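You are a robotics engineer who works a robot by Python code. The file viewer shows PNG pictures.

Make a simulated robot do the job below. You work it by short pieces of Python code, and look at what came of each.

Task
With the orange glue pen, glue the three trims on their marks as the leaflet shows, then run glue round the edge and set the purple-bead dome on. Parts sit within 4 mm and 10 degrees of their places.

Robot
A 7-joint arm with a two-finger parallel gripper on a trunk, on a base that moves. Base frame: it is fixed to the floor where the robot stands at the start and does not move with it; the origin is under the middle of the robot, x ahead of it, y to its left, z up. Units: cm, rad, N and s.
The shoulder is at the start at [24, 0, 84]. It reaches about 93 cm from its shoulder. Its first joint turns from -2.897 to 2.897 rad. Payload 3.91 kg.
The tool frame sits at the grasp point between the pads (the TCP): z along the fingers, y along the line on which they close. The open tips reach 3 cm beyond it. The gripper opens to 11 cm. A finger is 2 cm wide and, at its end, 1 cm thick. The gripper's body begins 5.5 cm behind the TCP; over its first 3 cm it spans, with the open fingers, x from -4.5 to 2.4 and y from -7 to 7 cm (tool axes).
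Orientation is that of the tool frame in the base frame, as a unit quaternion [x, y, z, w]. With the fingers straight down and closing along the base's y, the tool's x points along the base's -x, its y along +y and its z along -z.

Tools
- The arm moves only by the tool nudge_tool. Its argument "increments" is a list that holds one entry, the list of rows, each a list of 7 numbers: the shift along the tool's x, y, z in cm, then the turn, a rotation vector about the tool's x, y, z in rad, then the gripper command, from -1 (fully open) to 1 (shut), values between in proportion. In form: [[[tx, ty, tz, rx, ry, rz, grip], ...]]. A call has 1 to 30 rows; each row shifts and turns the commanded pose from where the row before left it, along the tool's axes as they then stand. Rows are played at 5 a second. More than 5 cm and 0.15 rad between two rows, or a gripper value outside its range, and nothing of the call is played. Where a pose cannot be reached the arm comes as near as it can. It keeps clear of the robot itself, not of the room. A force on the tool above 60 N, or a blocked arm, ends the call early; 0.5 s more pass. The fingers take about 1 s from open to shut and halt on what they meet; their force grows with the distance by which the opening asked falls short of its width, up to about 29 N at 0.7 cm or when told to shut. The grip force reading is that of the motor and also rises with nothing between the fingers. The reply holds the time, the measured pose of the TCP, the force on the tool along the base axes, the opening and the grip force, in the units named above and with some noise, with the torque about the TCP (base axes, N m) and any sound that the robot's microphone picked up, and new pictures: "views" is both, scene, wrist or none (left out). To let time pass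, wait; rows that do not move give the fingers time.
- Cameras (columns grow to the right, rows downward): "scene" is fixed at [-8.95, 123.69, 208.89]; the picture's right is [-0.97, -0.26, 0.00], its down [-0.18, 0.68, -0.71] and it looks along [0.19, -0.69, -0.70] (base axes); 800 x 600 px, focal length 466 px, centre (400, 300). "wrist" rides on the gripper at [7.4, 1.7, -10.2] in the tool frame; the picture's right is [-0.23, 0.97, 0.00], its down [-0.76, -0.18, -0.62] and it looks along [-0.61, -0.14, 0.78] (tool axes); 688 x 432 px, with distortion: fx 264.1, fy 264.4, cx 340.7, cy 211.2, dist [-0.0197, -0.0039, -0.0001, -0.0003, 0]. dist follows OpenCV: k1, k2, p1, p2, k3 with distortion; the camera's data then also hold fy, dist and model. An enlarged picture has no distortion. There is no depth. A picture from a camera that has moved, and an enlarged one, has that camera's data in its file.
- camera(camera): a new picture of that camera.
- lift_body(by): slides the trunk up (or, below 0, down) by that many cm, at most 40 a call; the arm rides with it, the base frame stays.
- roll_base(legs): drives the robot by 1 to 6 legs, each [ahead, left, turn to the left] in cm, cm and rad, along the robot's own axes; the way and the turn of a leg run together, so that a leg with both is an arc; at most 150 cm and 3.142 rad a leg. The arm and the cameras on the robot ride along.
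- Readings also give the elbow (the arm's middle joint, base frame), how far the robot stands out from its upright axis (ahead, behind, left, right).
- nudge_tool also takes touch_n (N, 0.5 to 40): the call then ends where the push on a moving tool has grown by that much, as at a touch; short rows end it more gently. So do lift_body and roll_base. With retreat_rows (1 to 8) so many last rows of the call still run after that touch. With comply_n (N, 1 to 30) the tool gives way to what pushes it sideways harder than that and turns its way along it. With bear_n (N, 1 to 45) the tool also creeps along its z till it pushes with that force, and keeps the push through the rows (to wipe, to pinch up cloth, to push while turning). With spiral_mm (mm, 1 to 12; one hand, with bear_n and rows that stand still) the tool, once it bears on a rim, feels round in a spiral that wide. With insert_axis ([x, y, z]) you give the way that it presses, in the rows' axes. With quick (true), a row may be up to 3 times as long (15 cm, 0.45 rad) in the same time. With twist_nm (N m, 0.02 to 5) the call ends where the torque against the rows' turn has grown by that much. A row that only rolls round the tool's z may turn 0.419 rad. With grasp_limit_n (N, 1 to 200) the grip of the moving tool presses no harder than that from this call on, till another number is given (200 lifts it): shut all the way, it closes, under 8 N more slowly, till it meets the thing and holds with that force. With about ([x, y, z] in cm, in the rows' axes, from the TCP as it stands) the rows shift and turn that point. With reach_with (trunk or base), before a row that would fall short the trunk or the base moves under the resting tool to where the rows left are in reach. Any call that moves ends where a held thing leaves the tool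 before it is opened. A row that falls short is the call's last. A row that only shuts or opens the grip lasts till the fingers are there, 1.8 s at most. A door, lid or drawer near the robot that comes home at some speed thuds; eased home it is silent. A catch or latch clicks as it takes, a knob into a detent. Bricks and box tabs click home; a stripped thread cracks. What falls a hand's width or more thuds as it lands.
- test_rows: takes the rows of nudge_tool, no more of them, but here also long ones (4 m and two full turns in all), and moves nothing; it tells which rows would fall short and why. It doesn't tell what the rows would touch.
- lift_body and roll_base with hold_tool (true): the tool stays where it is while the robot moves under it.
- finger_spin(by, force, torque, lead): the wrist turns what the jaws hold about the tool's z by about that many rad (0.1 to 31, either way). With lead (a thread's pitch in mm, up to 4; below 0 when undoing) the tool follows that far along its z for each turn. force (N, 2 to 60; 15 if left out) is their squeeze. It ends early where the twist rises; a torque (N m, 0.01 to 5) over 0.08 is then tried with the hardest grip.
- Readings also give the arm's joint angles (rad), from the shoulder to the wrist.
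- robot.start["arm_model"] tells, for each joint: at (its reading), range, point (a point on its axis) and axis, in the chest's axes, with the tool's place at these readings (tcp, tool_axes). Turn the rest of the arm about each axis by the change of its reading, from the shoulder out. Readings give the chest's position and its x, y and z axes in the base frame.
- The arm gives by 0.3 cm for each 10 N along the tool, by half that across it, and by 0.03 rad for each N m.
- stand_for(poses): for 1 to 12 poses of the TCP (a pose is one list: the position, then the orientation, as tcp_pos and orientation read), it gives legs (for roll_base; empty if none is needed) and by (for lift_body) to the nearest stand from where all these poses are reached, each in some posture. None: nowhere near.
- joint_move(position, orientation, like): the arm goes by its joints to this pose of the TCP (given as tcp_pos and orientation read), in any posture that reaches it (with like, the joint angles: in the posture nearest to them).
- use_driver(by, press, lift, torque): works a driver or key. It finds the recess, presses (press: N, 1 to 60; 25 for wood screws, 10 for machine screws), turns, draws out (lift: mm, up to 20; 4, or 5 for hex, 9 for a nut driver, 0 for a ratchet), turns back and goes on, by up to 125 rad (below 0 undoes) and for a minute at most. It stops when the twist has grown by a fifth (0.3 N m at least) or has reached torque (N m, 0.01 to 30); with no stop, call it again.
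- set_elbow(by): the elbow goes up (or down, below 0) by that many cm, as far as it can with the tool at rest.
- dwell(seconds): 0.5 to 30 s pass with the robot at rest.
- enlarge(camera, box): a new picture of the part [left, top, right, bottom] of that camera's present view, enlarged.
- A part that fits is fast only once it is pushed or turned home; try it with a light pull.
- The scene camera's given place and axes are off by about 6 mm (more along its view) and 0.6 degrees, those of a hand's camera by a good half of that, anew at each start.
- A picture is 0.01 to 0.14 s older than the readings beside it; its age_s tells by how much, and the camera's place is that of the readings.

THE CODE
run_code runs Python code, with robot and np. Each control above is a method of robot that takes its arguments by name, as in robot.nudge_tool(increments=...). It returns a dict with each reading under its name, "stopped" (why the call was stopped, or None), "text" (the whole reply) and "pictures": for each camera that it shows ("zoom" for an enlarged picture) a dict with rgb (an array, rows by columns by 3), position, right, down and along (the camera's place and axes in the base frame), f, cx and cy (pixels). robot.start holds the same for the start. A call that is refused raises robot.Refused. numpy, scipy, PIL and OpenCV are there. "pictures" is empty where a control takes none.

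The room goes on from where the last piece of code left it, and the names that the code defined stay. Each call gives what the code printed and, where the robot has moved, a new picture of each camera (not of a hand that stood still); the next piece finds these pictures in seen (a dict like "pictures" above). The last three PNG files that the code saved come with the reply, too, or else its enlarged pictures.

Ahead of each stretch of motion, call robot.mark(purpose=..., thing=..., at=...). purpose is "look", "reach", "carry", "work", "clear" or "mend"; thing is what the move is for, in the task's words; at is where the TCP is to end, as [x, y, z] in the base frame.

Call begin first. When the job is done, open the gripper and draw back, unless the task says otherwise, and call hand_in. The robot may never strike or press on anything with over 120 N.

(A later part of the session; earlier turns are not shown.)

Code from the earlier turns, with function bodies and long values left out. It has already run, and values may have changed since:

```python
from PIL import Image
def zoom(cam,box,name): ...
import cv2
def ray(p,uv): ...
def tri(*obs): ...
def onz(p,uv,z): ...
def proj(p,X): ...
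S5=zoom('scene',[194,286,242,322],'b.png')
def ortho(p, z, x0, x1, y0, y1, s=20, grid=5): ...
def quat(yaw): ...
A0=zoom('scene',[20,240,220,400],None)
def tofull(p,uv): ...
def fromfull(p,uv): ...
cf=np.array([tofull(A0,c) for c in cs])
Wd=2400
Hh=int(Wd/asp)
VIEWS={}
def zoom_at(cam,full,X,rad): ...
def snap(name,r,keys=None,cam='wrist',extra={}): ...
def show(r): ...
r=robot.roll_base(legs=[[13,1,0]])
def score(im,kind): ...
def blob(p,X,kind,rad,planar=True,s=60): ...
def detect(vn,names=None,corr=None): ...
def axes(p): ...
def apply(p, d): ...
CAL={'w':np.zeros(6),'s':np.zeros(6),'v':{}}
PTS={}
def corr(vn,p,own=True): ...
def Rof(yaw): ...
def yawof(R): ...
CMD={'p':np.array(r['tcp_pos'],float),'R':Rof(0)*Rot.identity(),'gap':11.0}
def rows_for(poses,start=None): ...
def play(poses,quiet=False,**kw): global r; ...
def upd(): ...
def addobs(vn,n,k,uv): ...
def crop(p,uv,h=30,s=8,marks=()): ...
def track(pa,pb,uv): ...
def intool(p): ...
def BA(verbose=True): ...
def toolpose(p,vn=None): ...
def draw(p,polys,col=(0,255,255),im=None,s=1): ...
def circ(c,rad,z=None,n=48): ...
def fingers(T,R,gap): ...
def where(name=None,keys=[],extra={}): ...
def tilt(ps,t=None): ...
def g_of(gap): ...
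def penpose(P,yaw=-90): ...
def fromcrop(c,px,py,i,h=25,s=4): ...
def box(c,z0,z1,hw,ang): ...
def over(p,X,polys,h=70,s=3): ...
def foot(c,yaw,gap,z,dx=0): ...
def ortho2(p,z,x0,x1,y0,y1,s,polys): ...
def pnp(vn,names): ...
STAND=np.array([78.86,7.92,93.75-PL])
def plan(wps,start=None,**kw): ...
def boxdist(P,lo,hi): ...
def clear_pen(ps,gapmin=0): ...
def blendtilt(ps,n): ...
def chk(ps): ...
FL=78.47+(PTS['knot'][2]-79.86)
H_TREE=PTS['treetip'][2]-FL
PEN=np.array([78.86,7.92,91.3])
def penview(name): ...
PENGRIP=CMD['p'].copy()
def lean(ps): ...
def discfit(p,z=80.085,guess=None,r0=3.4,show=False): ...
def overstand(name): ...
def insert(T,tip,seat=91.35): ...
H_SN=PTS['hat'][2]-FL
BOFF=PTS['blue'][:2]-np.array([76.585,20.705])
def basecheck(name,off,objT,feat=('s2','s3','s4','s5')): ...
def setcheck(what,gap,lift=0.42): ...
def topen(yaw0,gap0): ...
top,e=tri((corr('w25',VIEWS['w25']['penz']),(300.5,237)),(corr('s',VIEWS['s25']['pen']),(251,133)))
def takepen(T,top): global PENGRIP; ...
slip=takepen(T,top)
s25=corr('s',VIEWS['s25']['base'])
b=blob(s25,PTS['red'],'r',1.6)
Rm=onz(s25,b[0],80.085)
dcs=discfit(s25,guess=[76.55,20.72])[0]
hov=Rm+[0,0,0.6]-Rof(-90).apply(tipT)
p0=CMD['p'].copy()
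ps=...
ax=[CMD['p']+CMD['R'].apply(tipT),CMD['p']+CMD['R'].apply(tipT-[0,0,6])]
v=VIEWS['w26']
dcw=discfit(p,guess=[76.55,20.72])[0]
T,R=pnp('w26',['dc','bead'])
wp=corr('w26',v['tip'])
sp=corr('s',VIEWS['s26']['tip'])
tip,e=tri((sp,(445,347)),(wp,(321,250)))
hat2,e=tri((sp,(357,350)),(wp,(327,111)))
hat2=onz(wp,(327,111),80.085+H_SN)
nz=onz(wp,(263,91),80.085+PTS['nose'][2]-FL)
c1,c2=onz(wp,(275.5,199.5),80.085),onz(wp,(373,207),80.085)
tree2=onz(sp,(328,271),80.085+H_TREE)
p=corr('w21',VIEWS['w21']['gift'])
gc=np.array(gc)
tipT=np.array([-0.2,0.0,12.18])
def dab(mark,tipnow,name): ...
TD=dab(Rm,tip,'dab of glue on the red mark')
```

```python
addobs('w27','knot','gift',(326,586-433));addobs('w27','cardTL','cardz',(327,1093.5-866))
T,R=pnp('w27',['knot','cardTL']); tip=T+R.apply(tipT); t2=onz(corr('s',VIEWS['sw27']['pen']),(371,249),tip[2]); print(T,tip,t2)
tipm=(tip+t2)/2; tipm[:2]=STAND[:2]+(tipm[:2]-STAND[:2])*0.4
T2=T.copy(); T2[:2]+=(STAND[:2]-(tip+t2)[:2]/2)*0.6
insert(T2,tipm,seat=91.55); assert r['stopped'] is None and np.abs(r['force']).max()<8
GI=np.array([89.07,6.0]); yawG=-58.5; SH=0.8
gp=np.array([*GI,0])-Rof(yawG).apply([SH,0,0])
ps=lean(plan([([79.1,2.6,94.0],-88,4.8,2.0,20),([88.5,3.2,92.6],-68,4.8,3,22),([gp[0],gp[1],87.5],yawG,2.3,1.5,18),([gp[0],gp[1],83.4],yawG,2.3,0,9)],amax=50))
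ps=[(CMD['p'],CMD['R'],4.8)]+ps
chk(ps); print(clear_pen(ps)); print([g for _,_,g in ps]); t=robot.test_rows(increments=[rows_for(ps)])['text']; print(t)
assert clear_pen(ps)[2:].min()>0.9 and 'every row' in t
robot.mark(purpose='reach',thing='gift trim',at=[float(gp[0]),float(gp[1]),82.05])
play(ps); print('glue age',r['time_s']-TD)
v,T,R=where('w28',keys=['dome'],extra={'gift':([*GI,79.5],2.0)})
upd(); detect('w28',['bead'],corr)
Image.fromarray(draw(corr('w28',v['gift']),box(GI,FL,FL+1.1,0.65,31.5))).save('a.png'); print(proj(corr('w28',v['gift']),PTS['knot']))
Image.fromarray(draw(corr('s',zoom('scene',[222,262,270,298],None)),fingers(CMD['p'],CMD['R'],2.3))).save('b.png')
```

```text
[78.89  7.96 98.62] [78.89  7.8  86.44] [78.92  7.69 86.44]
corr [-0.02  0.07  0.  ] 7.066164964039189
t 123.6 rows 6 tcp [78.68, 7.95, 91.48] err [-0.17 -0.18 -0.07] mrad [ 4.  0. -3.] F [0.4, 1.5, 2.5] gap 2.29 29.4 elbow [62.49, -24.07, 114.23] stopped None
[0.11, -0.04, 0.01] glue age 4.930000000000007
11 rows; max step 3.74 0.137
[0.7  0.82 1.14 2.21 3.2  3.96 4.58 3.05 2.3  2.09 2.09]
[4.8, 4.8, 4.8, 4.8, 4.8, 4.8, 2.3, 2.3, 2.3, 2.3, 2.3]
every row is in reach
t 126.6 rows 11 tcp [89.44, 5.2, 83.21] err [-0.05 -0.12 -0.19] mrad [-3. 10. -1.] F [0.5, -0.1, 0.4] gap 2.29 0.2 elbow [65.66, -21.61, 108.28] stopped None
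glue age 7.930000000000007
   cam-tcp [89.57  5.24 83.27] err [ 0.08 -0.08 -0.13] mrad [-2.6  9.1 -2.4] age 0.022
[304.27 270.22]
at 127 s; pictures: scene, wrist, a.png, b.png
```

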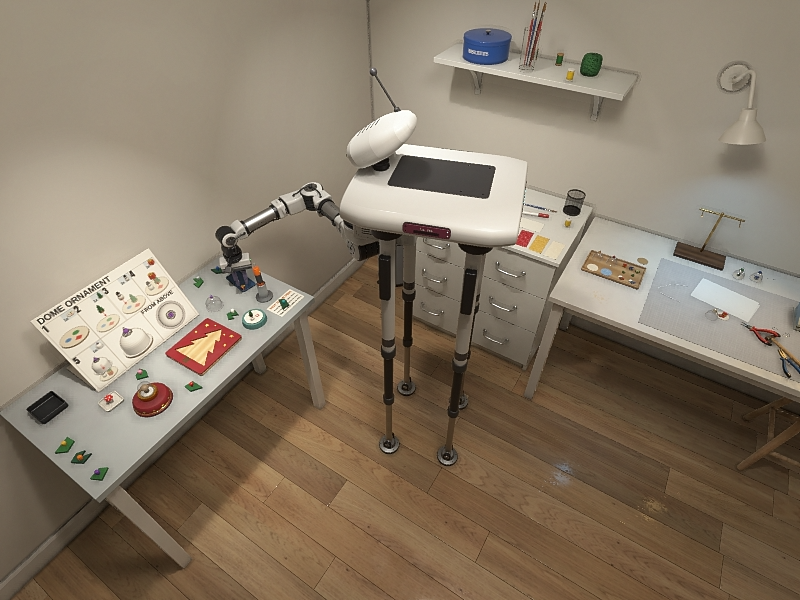

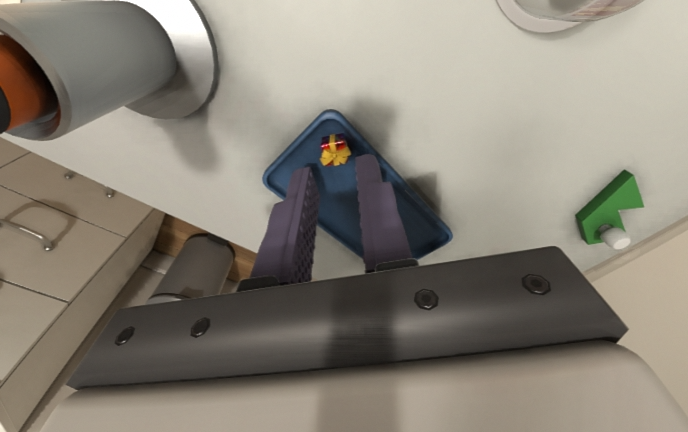

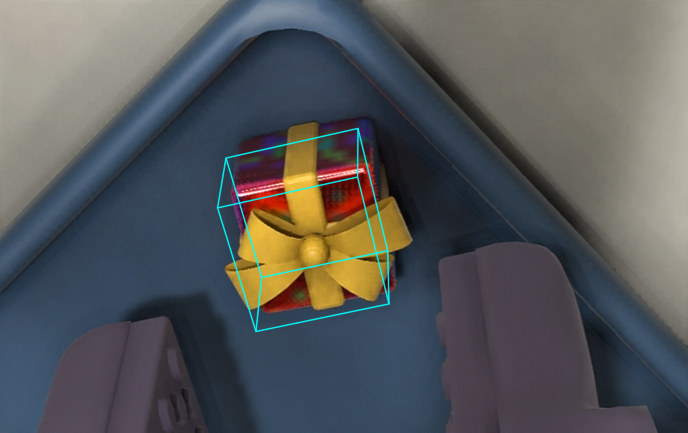

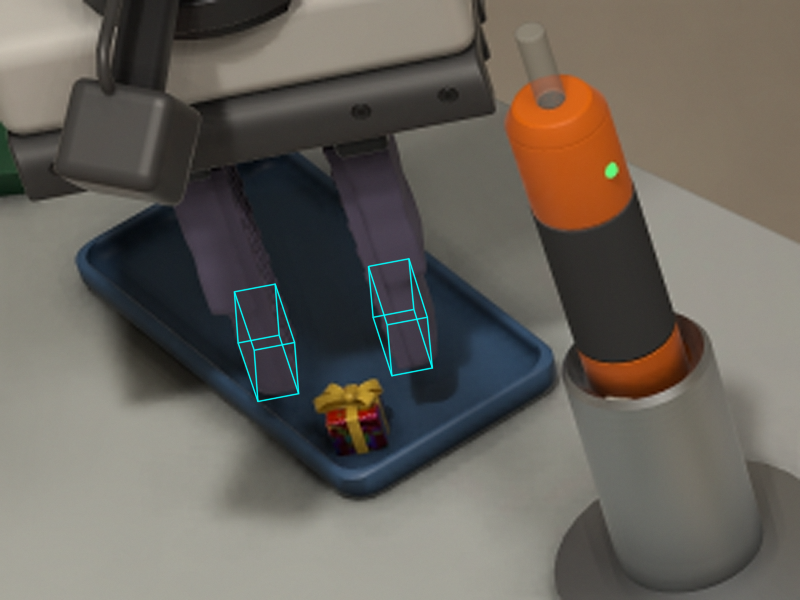

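```python
v=VIEWS['w28']; v['pc']=robot.enlarge(camera='wrist',box=[550,165,665,237])['pictures']['zoom']
VIEWS['s28']={'pc':zoom('scene',[180,264,220,294],None)}
X0=onz(corr('w28',v['full']),(640,206),78.5); X1=onz(corr('w28',v['full']),(631,173),78.5); print(X0,X1)
ims=[]
for vn in['w1','w5','w6','w17','w7']:
    p=corr(vn,VIEWS[vn]['full']); c=proj(p,(X0+X1)/2); print(vn,c); ims.append(crop(p,c,h=20,s=7))
Image.fromarray(np.hstack(ims)).save('a.png'); Image.fromarray(v['pc']['rgb']).save('b.png'); Image.fromarray(VIEWS['s28']['pc']['rgb']).save('c.png')
```

```text
[110.63   8.77  78.5 ] [107.44  10.47  78.5 ]
w1 [387.44 251.83]
w5 [624.25 129.67]
w6 [644.62 159.12]
w17 [670.6  163.96]
w7 [620.2   33.06]
at 127 s; pictures: a.png, b.png, c.png
```

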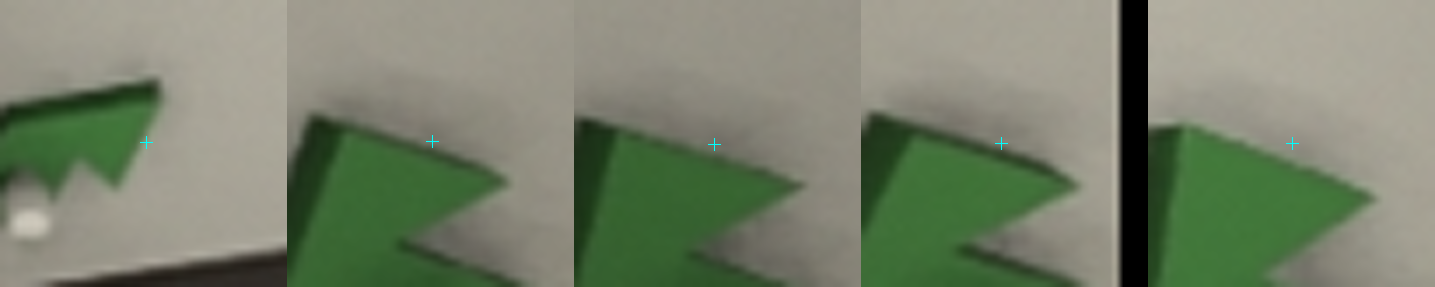

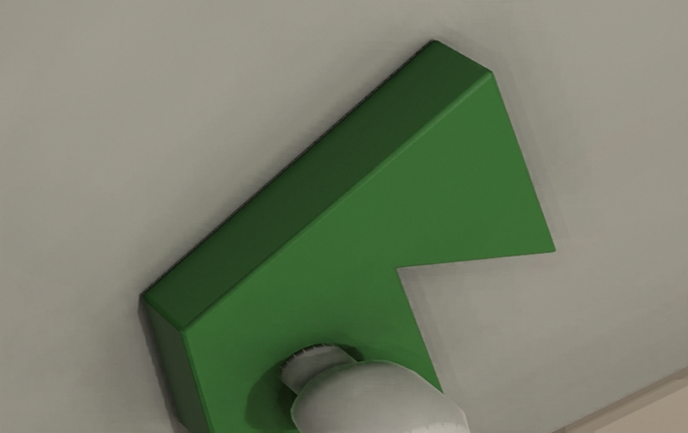

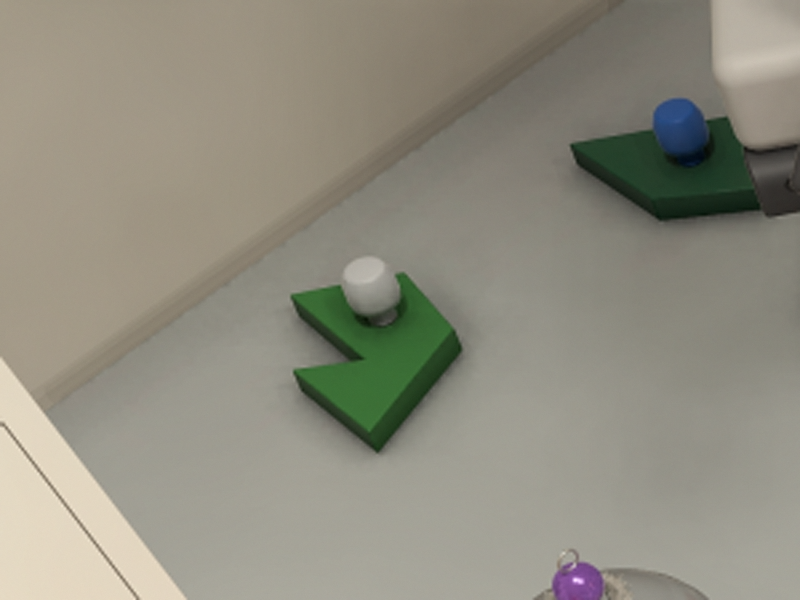

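```python
sp=corr('s',VIEWS['s28']['pc']); PTS['pcA']=onz(sp,(378,450.5),77.95); PTS['pcB']=onz(sp,(462,349),77.95)
addobs('w28','pcA','pc',(435,40));addobs('w28','pcB','pc',(141,297));addobs('w28','knot','gift',(315,248))
T,R=pnp('w28',['knot','pcA','pcB']); print(T,T-CMD['p'],CAL['v']['w28'][3:]*1000,proj(corr('w28',v['pc']),PTS['pcA']))
print('gift in tool',R.inv().apply(PTS['knot']-T)); tipc=T+R.apply([0.75,0,3]); d=np.array([*GI,79.07])-tipc; print('move',d); d[:2]*=0.7
assert np.abs(d[:2]).max()<0.4 and -1.6<d[2]<-0.8
p0=CMD['p'].copy();Q=CMD['R']
ps=[(p0+[d[0]*a,d[1]*a,(d[2]-0.03)*b],Q,2.3) for a,b in[(0.8,0.4),(1,0.8),(1,1)]]; ps+=[(ps[-1][0],Q,2.3),(ps[-1][0],Q,0.9)]
play(ps); print('glue age',r['time_s']-TD,r['moment'])
v,T,R=where('w29',keys=[],extra={'gift':([*GI,79.5],2.0),'pc':(PTS['pcA'],1)})
Image.fromarray(np.vstack([draw(corr('w29',v['gift']),box(GI,FL,FL+1.1,0.65,31.5)),v['pc']['rgb']])).save('a.png'); print(proj(corr('w29',v['gift']),PTS['knot']),proj(corr('w29',v['pc']),PTS['pcA']))
zoom('scene',[222,266,262,296],'b.png');
```

```text
[89.55  4.99 83.23] [ 0.06 -0.33 -0.17] [-1.07 -0.41 -0.67] [433.62  42.5 ]
gift in tool [1.11 0.15 3.38]
move [-0.07  0.38 -1.17]
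t 128.5 rows 5 tcp [89.29, 5.5, 82.06] err [-0.15 -0.08 -0.14] mrad [-5.  7. -3.] F [0.3, -0.5, 0.3] gap 1.22 14.5 elbow [65.67, -21.28, 107.77] stopped None
glue age 9.830000000000013 [-0.02, -0.01, 0.0]
   cam-tcp [89.37  5.37 82.06] err [-0.07 -0.21 -0.15] mrad [-2.4  5.6 -2.9] age 0.022
[302.63 279.77] [356.41 254.5 ]
at 129 s; pictures: scene, wrist, a.png, b.png
```

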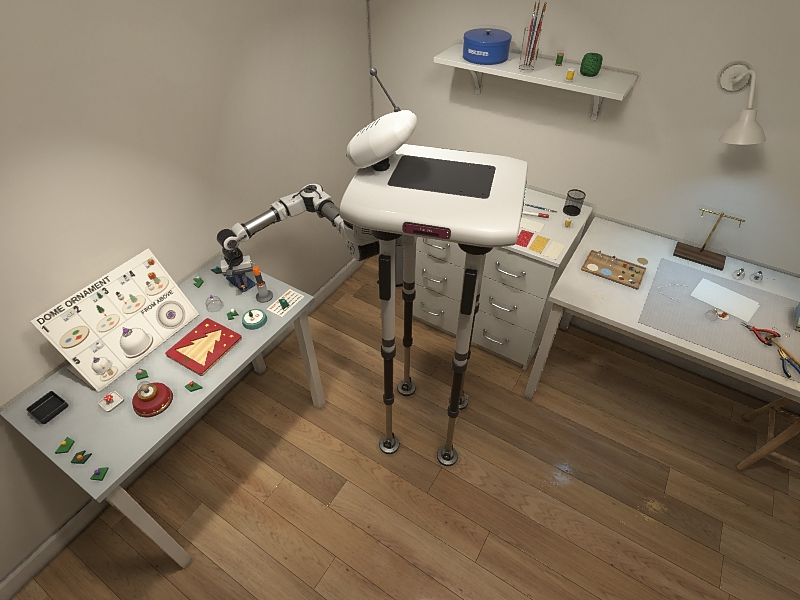

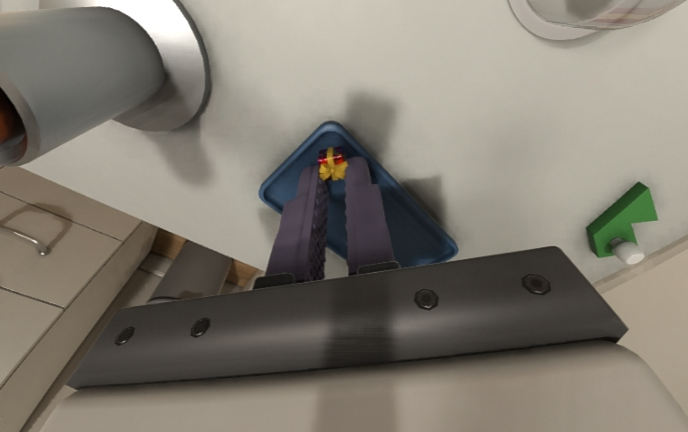

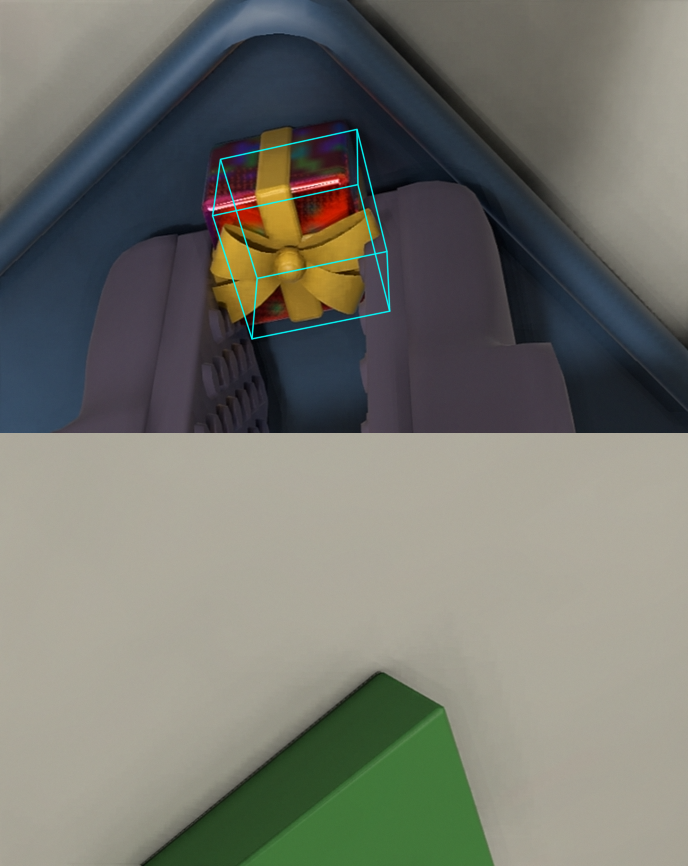

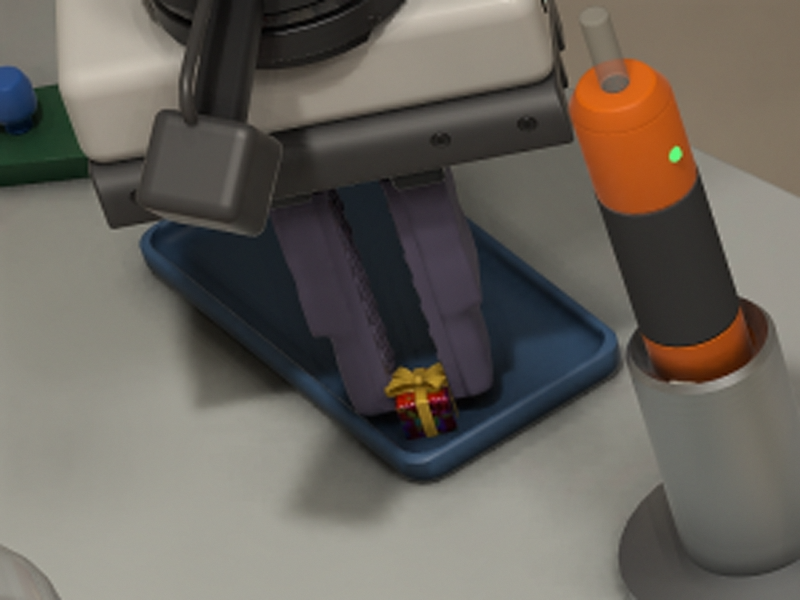

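```python
addobs('w29','pcA','pc',(380,672-433))
pz=corr('w29',VIEWS['w29']['gift'],own=False); T,R=toolpose(VIEWS['w29']['full']); T=T.copy()
kn=onz(pz,(290,262.5),PTS['knot'][2]+(T[2]-82.06)); objT=R.inv().apply(kn-[0,0,PTS['knot'][2]-FL]-T); print('foot in tool',objT)
e1,e2=onz(pz,(208,209),FL+1.1),onz(pz,(340,181),FL+1.1); gy=np.degrees(np.arctan2(*(e2-e1)[1::-1])); print('gift edge',gy,'hand',yawof(R)+90)
CMD['p']=CMD['p']+np.array([-0.03,-0.25,-0.14])
U=np.array([np.cos(np.radians(-17.6)),np.sin(np.radians(-17.6)),0]); V=np.array([-U[1],U[0],0]); BIAS=-0.03*U-0.06*V
yawP=-107.6+(yawof(R)+90-gy)*0.5
hov=Rm+BIAS+[0,0,1.6]-Rof(yawP).apply(objT); p0=CMD['p'].copy(); print(yawP,hov)
ps=lean(plan([(p0+[0.6,0,6.8],-62,0.9,3.0,18),([88.8,15.5,91.3],-84,0.9,5,24),([hov[0]+0.5,hov[1],89.5],yawP,0.9,2.2,20),(hov,yawP,0.9,0,9)],amax=45))
chk(ps); print(clear_pen(ps)); t=robot.test_rows(increments=[rows_for(ps)])['text']; print(t)
for p,Q,g in ps: print(p+Q.apply(objT),round(yawof(Q)))
assert clear_pen(ps).min()>1.2 and 'every row' in t
robot.mark(purpose='carry',thing='gift trim onto the red mark',at=[float(x) for x in hov-[0,0,1.6]])
play(ps); print('glue age',r['time_s']-TD)
v,T,R=where('w30',keys=['base','dome','stars2'],extra={'obj':(Rm+[0,0,1.8],2.5)})
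upd(); detect('w30',['bead','s4','s5'],corr); print(discfit(corr('w30',v['base']),guess=[76.55,20.72]))
Image.fromarray(np.vstack([v['obj']['rgb'],v['base']['rgb']])).save('a.png');Image.fromarray(draw(corr('s',zoom('scene',[230,292,278,328],None)),fingers(CMD['p'],CMD['R'],1.22))).save('b.png')
```

```text
foot in tool [0.88 0.02 3.6 ]
gift edge 31.34311464541067 hand 31.33163289778389
-107.60574087381339 [75.18 18.88 85.28]
12 rows; max step 3.79 0.139
[2.   1.96 2.1  2.46 3.07 2.27 3.31 4.56 4.27 3.66 3.29 3.09]
every row is in reach
[89.05  6.11 79.27] -59
[89.28  6.12 81.68] -60
[89.49  6.85 84.67] -63
[89.32  9.68 86.11] -70
[88.83 13.28 86.93] -78
[87.11 16.07 87.28] -85
[83.87 17.68 87.02] -93
[80.34 18.6  86.52] -100
[77.17 19.41 85.95] -105
[75.8  19.71 84.2 ] -108
[75.57 19.72 82.49] -108
[75.48 19.72 81.69] -108
t 131.3 rows 12 tcp [75.05, 19.15, 85.33] err [-0.13  0.27  0.05] mrad [-6.  5.  2.] F [0.3, -0.3, -0.4] gap 1.22 14.2 elbow [68.8, -16.09, 111.78] stopped None
glue age 12.630000000000024
   cam-tcp [75.24 18.98 85.34] err [0.06 0.11 0.05] mrad [-4.6  2.6  0.4] age 0.039
(array([76.67, 20.71,  3.41]), 89, np.float64(0.0024901645312948467))
at 131 s; pictures: scene, wrist, a.png, b.png
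```

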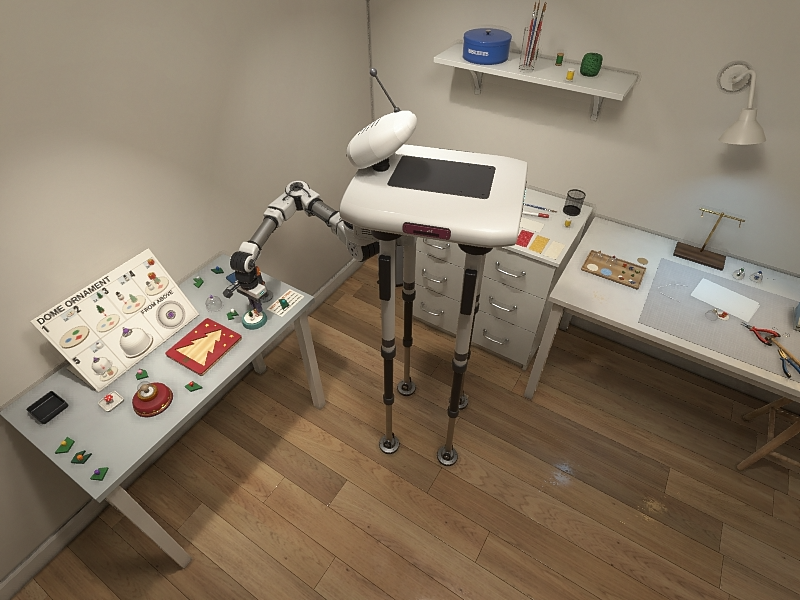

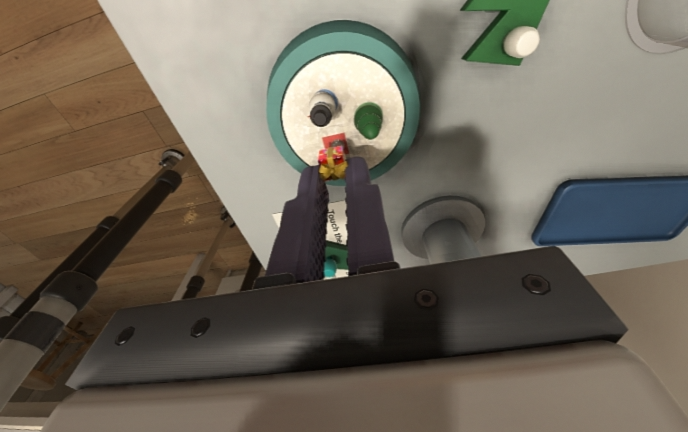

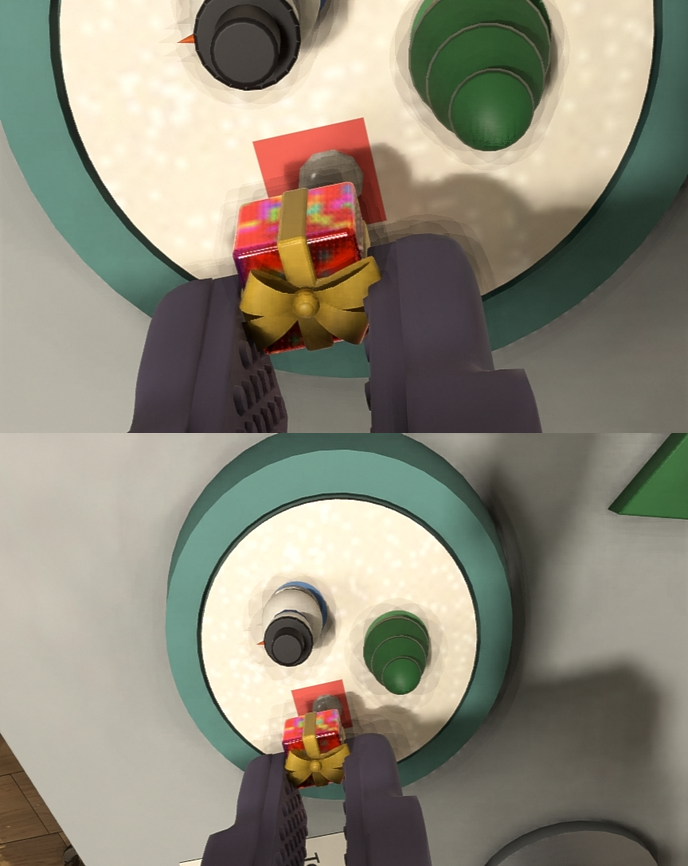

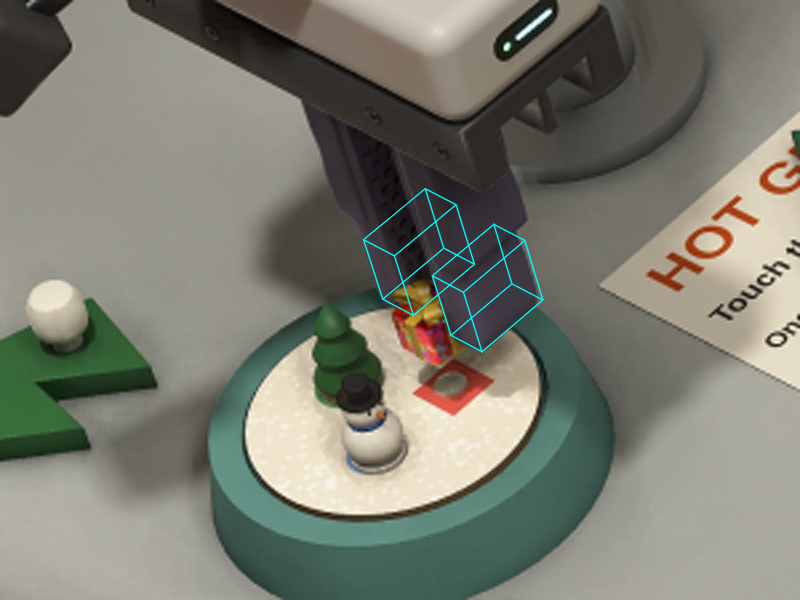

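```python
def relcheck(name,target,objT,new=True):
    if new: v,T,R=where(name,keys=['base'],extra={'obj':(target+[0,0,1.2],2.5)})
    v=VIEWS[name]; p=corr(name,v['base'],own=False); T,R=toolpose(v['full'])
    dc,n,e=discfit(p,guess=[76.58,20.72]); h=p['position'][2]-80.085; dz=h*(3.415/dc[2]-1)*0.6
    dc,n,e=discfit(p,z=80.085-dz,guess=dc[:2]); T=T+np.array([*(dcs[:2]-dc[:2]),dz]); footw=T+R.apply(objT)
    print('T',T,'err',T-CMD['p'],'disc r %.3f n %d dz %.2f'%(dc[2],n,dz),'foot',footw,'move',target-footw); return target-footw,T,R
d,T,R=relcheck('w30',Rm+BIAS,objT,new=False)
print('knot in tool',R.inv().apply(onz(corr('w30',VIEWS['w30']['obj'],own=False),(306,303),(toolpose(VIEWS['w30']['full'])[0]+R.apply(objT))[2]+PTS['knot'][2]-FL)-toolpose(VIEWS['w30']['full'])[0]))
assert np.abs(d[:2]).max()<0.4 and -2<d[2]<-1.2
p0=CMD['p'].copy();Q=CMD['R']
ps=[(p0+[d[0]*a,d[1]*a,b],Q,0.9) for a,b in[(0.5,d[2]*0.3),(0.7,d[2]*0.65),(0.7,d[2]+0.25)]]
play(ps); print('glue age',r['time_s']-TD)
d,T,R=relcheck('w31',Rm+BIAS,objT)
assert np.abs(d[:2]).max()<0.25 and -0.5<d[2]<0.05
p0=CMD['p'].copy(); k=0.5
robot.mark(purpose='work',thing='press the gift into the glue',at=[float(x) for x in T+d])
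ps=[(p0+[d[0]*k,d[1]*k,d[2]*0.6],Q,0.9),(p0+[d[0]*k,d[1]*k,d[2]-0.06],Q,0.9),(p0+[d[0]*k,d[1]*k,d[2]-0.15],Q,0.9)]; ps+=[ps[-1]]*2
play(ps); print('glue age',r['time_s']-TD,r.get('mean force'))
d,T,R=relcheck('w32',Rm,objT)
Image.fromarray(np.vstack([VIEWS['w31']['obj']['rgb'],VIEWS['w32']['obj']['rgb']])).save('a.png'); zoom('scene',[234,302,274,332],'b.png');
```

```text
T [75.16 19.02 85.34] err [-0.02  0.14  0.05] disc r 3.415 n 89 dz 0.00 foot [75.45 19.85 81.74] move [ 0.02 -0.13 -1.65]
knot in tool [0.87 0.01 2.21]
t 132.1 rows 3 tcp [75.08, 19.02, 83.86] err [-0.11  0.24 -0.02] mrad [-6.  5.  2.] F [0.7, 0.0, 0.0] gap 1.22 14.4 elbow [68.82, -16.12, 110.45] stopped None
glue age 13.430000000000007
   cam-tcp [75.32 18.77 83.78] err [ 0.13 -0.01 -0.1 ] mrad [-4.7  4.3  2.8] age 0.022
T [75.2  18.88 83.8 ] err [ 0.01  0.09 -0.09] disc r 3.413 n 88 dz 0.01 foot [75.48 19.7  80.2 ] move [-0.01  0.01 -0.11]
t 133.2 rows 5 tcp [75.13, 19.03, 83.81] err [-0.05  0.24  0.19] mrad [-8.  1.  2.] F [0.7, -3.0, 6.9] gap 1.22 14.4 elbow [68.94, -15.57, 110.57] stopped None
glue age 14.530000000000001 [-0.03, -3.3, 6.74]
   cam-tcp [75.24 18.78 83.72] err [ 0.05 -0.    0.1 ] mrad [-8.   1.4  1.5] age 0.022
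T [75.21 18.91 83.7 ] err [0.03 0.12 0.08] disc r 3.420 n 91 dz -0.03 foot [75.5  19.72 80.09] move [ 0.01  0.04 -0.01]
at 133 s; pictures: scene, wrist, a.png, b.png
```

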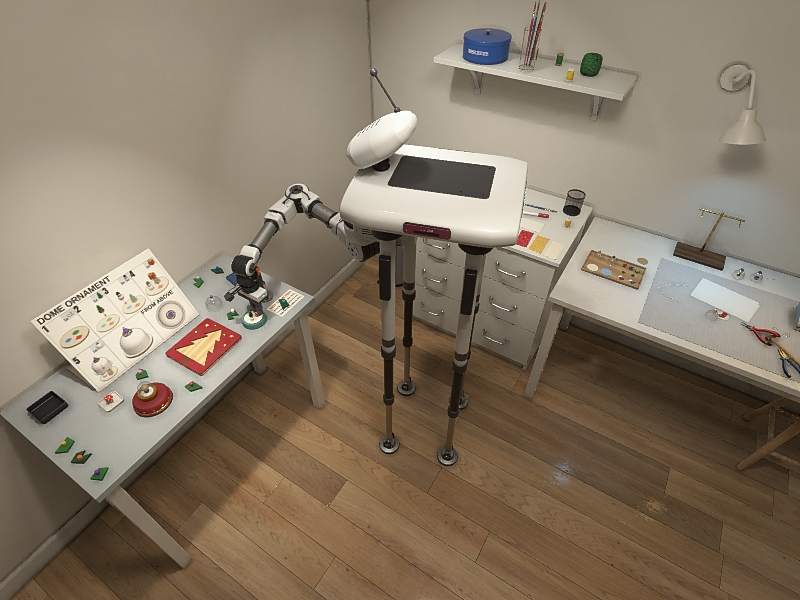

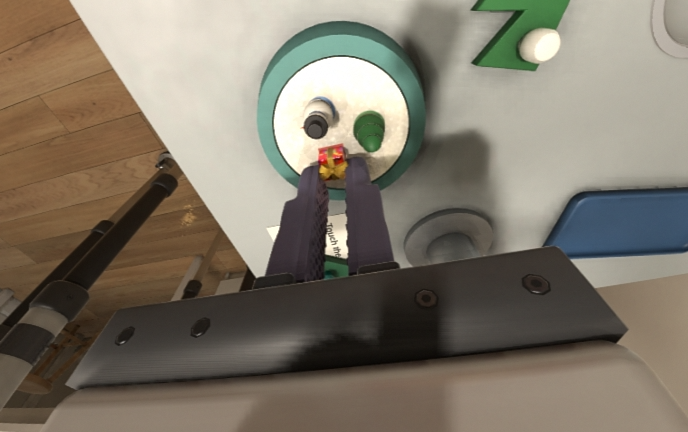

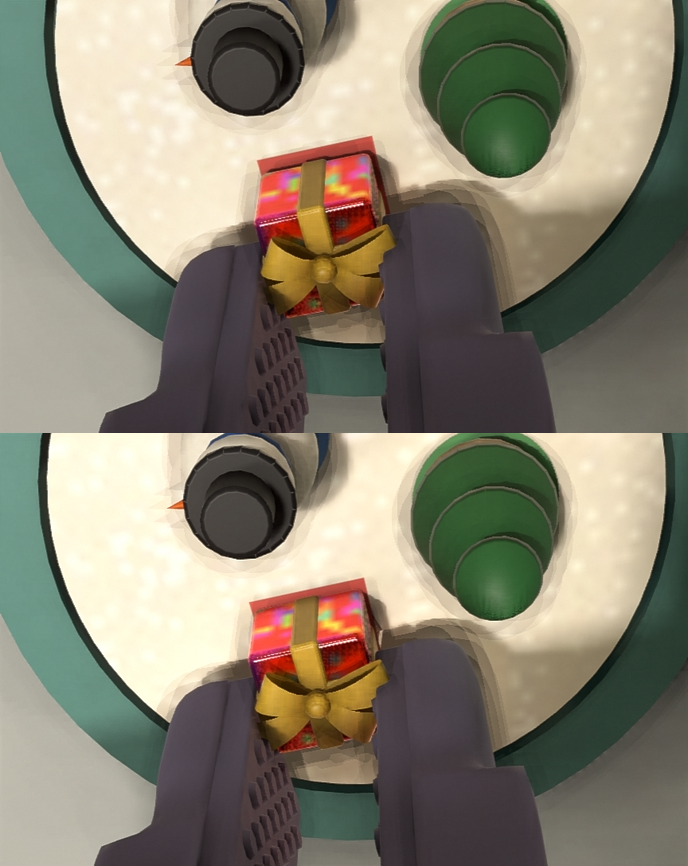

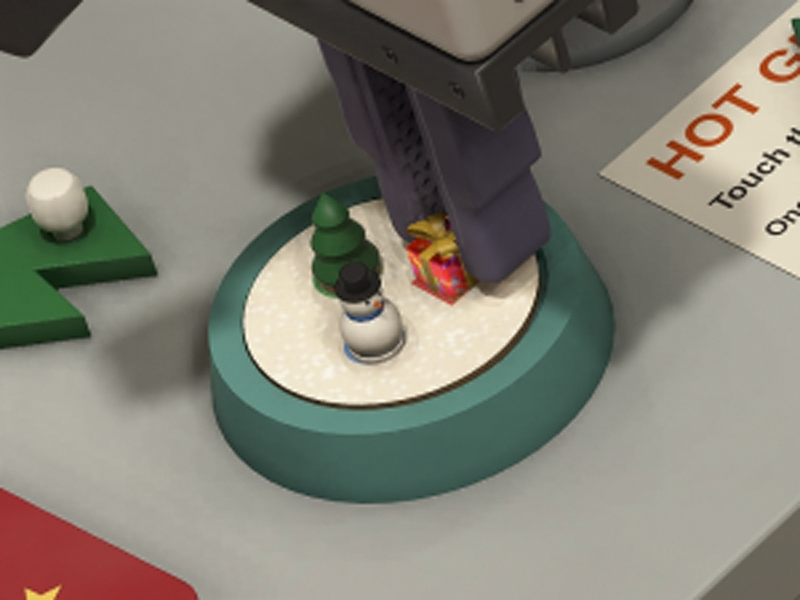

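```python
A,B=setcheck('gift',0.9,lift=0.38)
for n,uv in [('snowman',(357,285)),('tree',(330,215)),('holder',(340,502))]: print(n,track(A,B,uv)-uv)
```

```text
147.2 [-0.15, -3.24, 6.03]
t 148.3 rows 5 tcp [75.07, 19.05, 83.91] err [-0.11  0.26 -0.09] mrad [-5.  3.  1.] F [0.2, -0.5, -0.1] gap 1.22 14.5 elbow [68.76, -15.93, 110.67] stopped None
[-0.38, -0.46, -0.38]
snowman [ 2.18 -6.62]
tree [ 2.36 -6.21]
holder [-0.04 -0.  ]
at 148 s; pictures: scene, wrist, a.png, b.png
```

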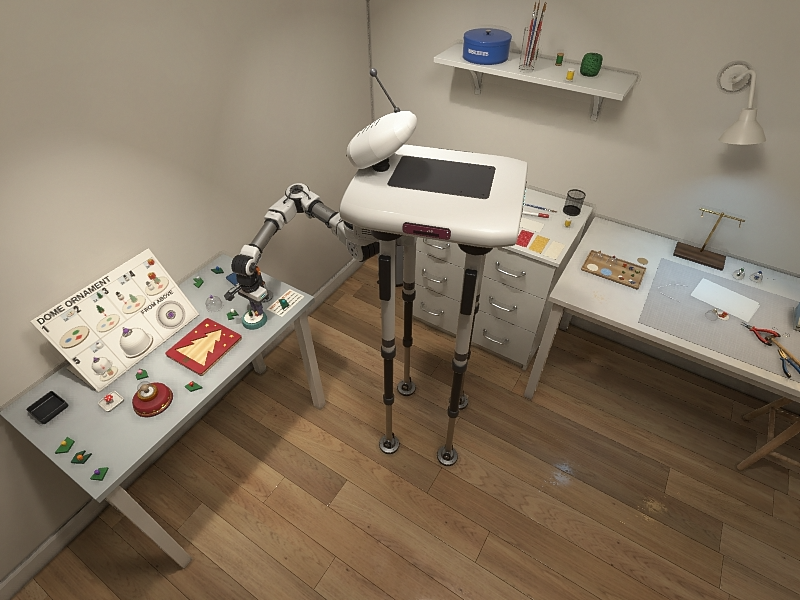

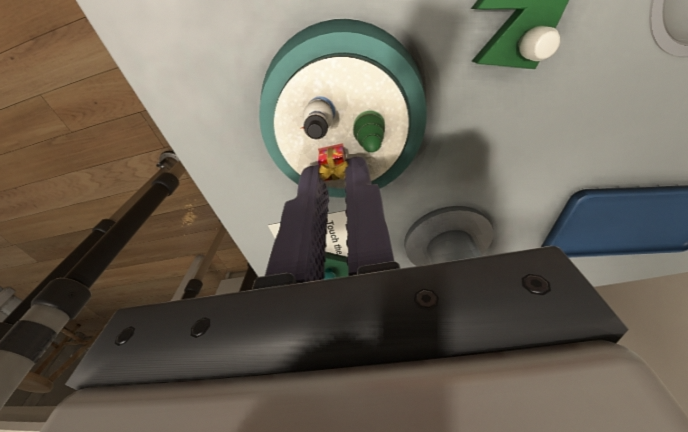

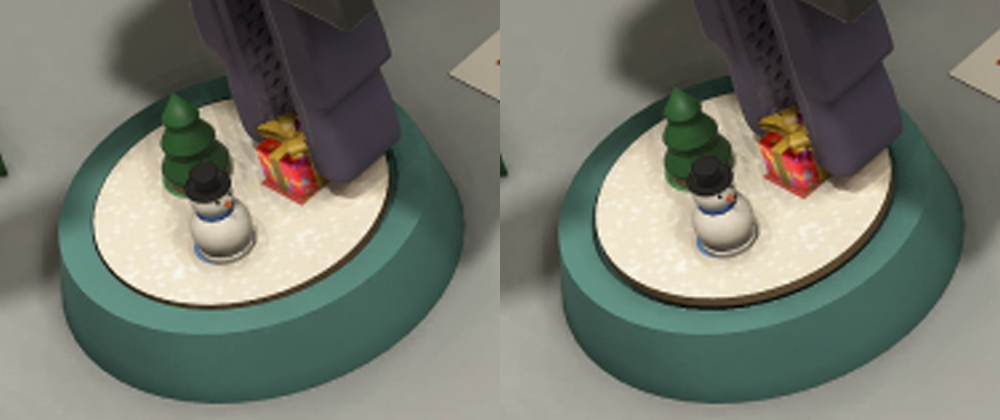

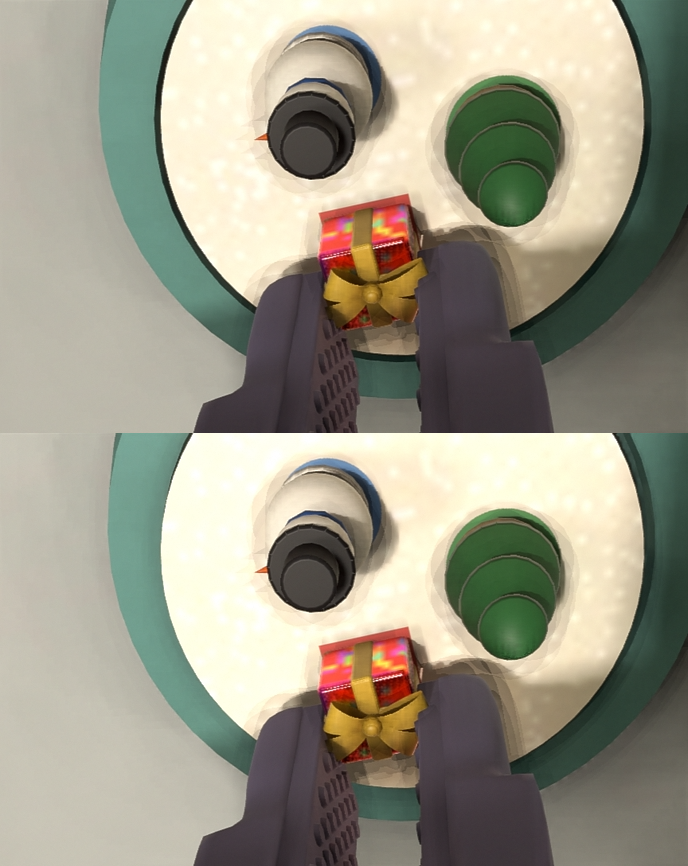

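```python
p0=CMD['p'].copy();Q=CMD['R']
robot.mark(purpose='clear',thing='gift trim',at=[float(x) for x in p0+[0,0,4]])
ps=[(p0+[0,-0.02,-0.13],Q,0.9),(p0+[0,-0.03,-0.25],Q,0.9)]; ps+=[ps[-1]]*2
play(ps); print(r.get('mean force'))
C=zoom('scene',[234,302,274,332],None); sh=track(A,C,(357,285))-(357,285); print('disc shift',sh)
assert abs(sh[1])<4.5 and np.abs(r['force']).max()<4.5
CMD['p']=CMD['p']+np.array([0.02,0.1,0.0]); p0=CMD['p'].copy()
ps=[(p0,Q,1.8)]+lean(plan([(p0+[-0.1,-0.25,3.2],yawP,1.8,0.8,9),([76.2,18.0,92.6],-98,5.0,3,18),([78.86,12.3,92.7],-90,5.0,2,14),(PEN+[0,0,0.5],-90,5.0,0,8)]))
chk(ps); print(clear_pen(ps),[g for _,_,g in ps],[round(p[2],1) for p,_,_ in ps]); assert clear_pen(ps).min()>0.8
robot.mark(purpose='reach',thing='orange glue pen',at=[float(x) for x in PEN])
play(ps)
v,T,R=where('w33',keys=[],extra={'penz':([78.9,7.9,94],2.2),'cardz':(PTS['cardTL'],1)})
VIEWS['s33']={'base':zoom('scene',[234,302,274,332],None),'pen':zoom('scene',[234,256,302,307],None)}
Image.fromarray(np.vstack([draw(corr('w33',v['penz']),[circ(STAND,0.35,93.75)]),v['cardz']['rgb']])).save('a.png')
Image.fromarray(VIEWS['s33']['base']['rgb']).save('b.png');Image.fromarray(VIEWS['s33']['pen']['rgb']).save('c.png')
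for n,k in[('stickbase','penz'),('cardTL','cardz')]: print(n,proj(corr('w33',v[k]),PTS[n]))
```

```text
t 149.2 rows 4 tcp [75.21, 19.06, 83.71] err [ 0.03  0.3  -0.04] mrad [-5.  3.  1.] F [0.4, 0.3, 1.4] gap 1.22 14.3 elbow [69.04, -16.05, 110.46] stopped None
[0.22, -0.44, 0.68]
disc shift [ 4.62 -1.79]
11 rows; max step 3.09 0.094
[3.04 2.98 2.95 3.54 4.12 3.57 2.11 1.66 1.39 1.1  0.95] [1.8, 1.8, 1.8, 5.0, 5.0, 5.0, 5.0, 5.0, 5.0, 5.0, 5.0] [np.float64(83.8), np.float64(84.5), np.float64(86.1), np.float64(88.4), np.float64(91.3), np.float64(92.6), np.float64(92.7), np.float64(92.5), np.float64(92.2), np.float64(91.9), np.float64(91.8)]
t 152.4 rows 11 tcp [78.67, 8.26, 91.61] err [-0.19  0.34 -0.19] mrad [-3.  7. -3.] F [0.3, 0.0, 0.0] gap 5.03 0.1 elbow [62.74, -23.96, 113.31] stopped None
   cam-tcp [78.99  7.9  91.71] err [ 0.13 -0.02 -0.09] mrad [-3.1  5.3 -4.1] age 0.022
stickbase [302.92 253.6 ]
cardTL [305.59 234.22]
at 152 s; pictures: scene, wrist, a.png, b.png, c.png
```

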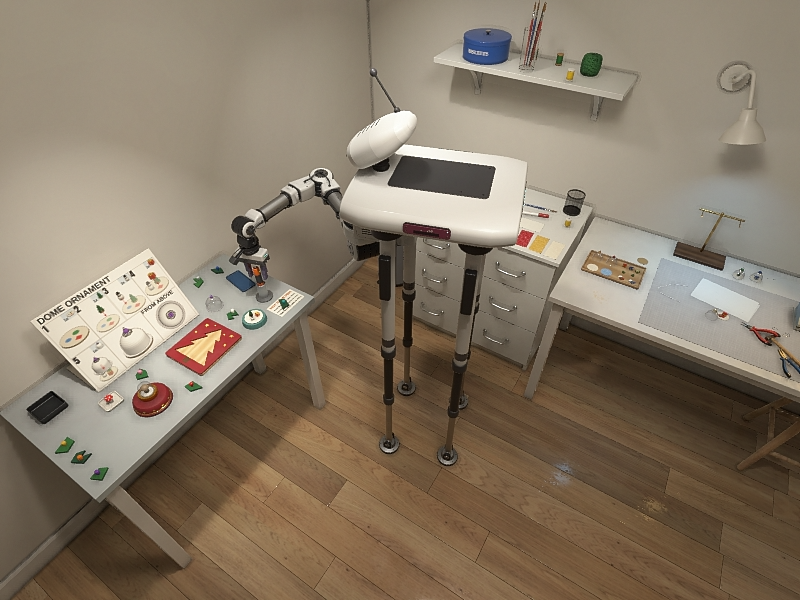

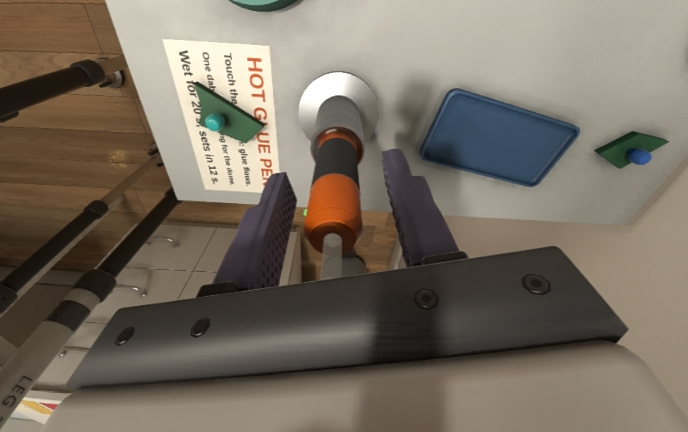

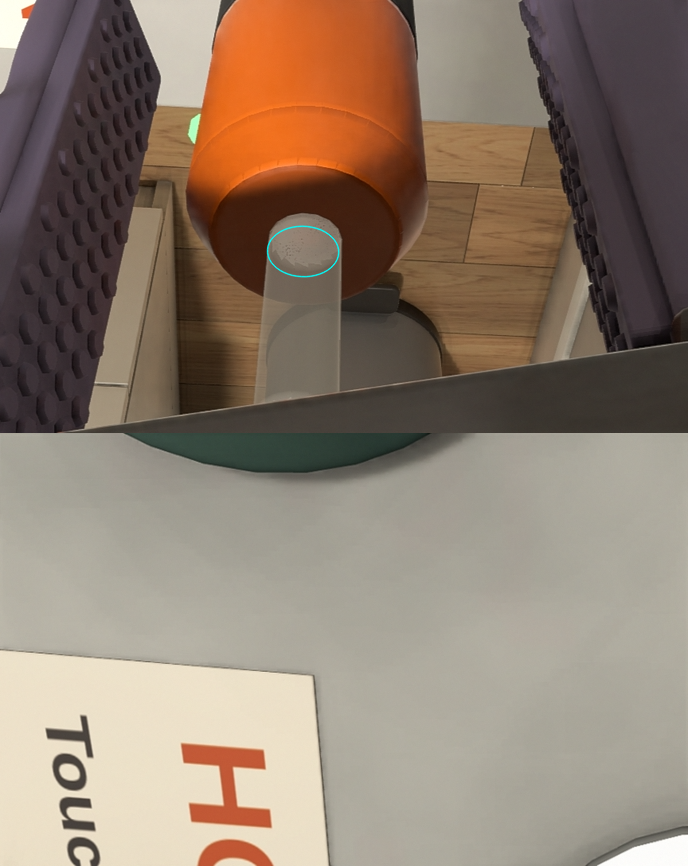

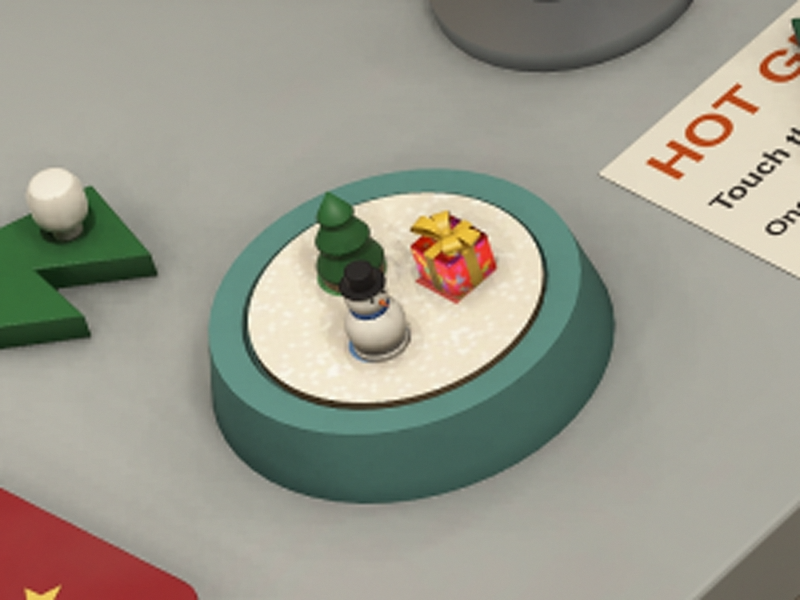

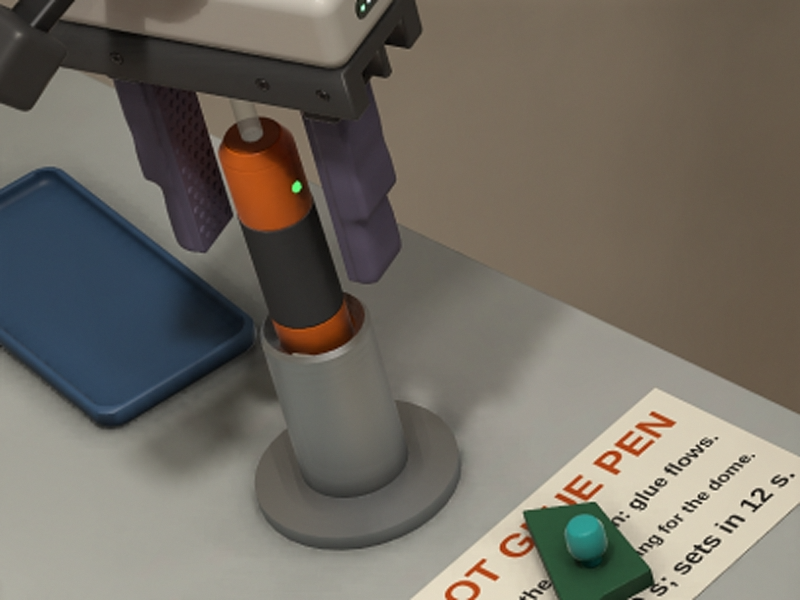

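```python
b=PTS['bead']; TZ=77.95; print(b)
def domemodel(c,z0): return [circ(c,3.4,z0+0.12),circ(c,2.87,z0+0.12),circ(c,2.87,z0+2.0),circ(c,0.56,z0+5.08)]
ims=[draw(corr(vn,VIEWS[vn]['dome']),domemodel(b,TZ)) for vn in['w5','w2','w6','w1']]
Image.fromarray(np.vstack([np.hstack(ims[:2]),np.hstack(ims[2:])])).save('a.png')
sp=corr('s',VIEWS['s26']['tip']); t0=np.array([75.56,19.9,80.46])
im=draw(sp,[circ(t0+[0,0.02*z,0],rr,t0[2]+z) for rr,z in[(0.12,0.05),(0.2,0.45),(0.55,1.7),(1.2,3.9)]],s=2)[250:800,600:1100]
im2=draw(corr('s',S5),domemodel(b,TZ))[50:600,100:600]
Image.fromarray(np.hstack([im,im2])).save('b.png')
# leaflet pose from its corners
sp=corr('s',A0); BR=onz(sp,(697,281),TZ+0.15); BL=onz(sp,(320,570),TZ+0.15); o,d=ray(sp,(508,31)); e=(BL-BR)/np.linalg.norm(BL-BR); TR=o+d*((BR-o)@e)/(d@e); print('leaflet',BR,BL,TR,np.linalg.norm(TR-BR))
Lz3=zoom('scene',[145,292,199,333],None); cf2=cf
M=cv2.getPerspectiveTransform(np.float32([fromfull(Lz3,c) for c in cf]),np.float32([[0,0],[Wd,0],[Wd,Hh],[0,Hh]]))
Image.fromarray(cv2.warpPerspective(Lz3['rgb'],M,(Wd,Hh),flags=cv2.INTER_CUBIC)[950:1720,1500:2380]).save('c.png')
```

```text
[95.51 17.59 83.04]
leaflet [98.76 23.56 78.1 ] [111.71  63.45  78.1 ] [112.8   19.   104.52] 30.26314375681288
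at 152 s; pictures: a.png, b.png, c.png
```

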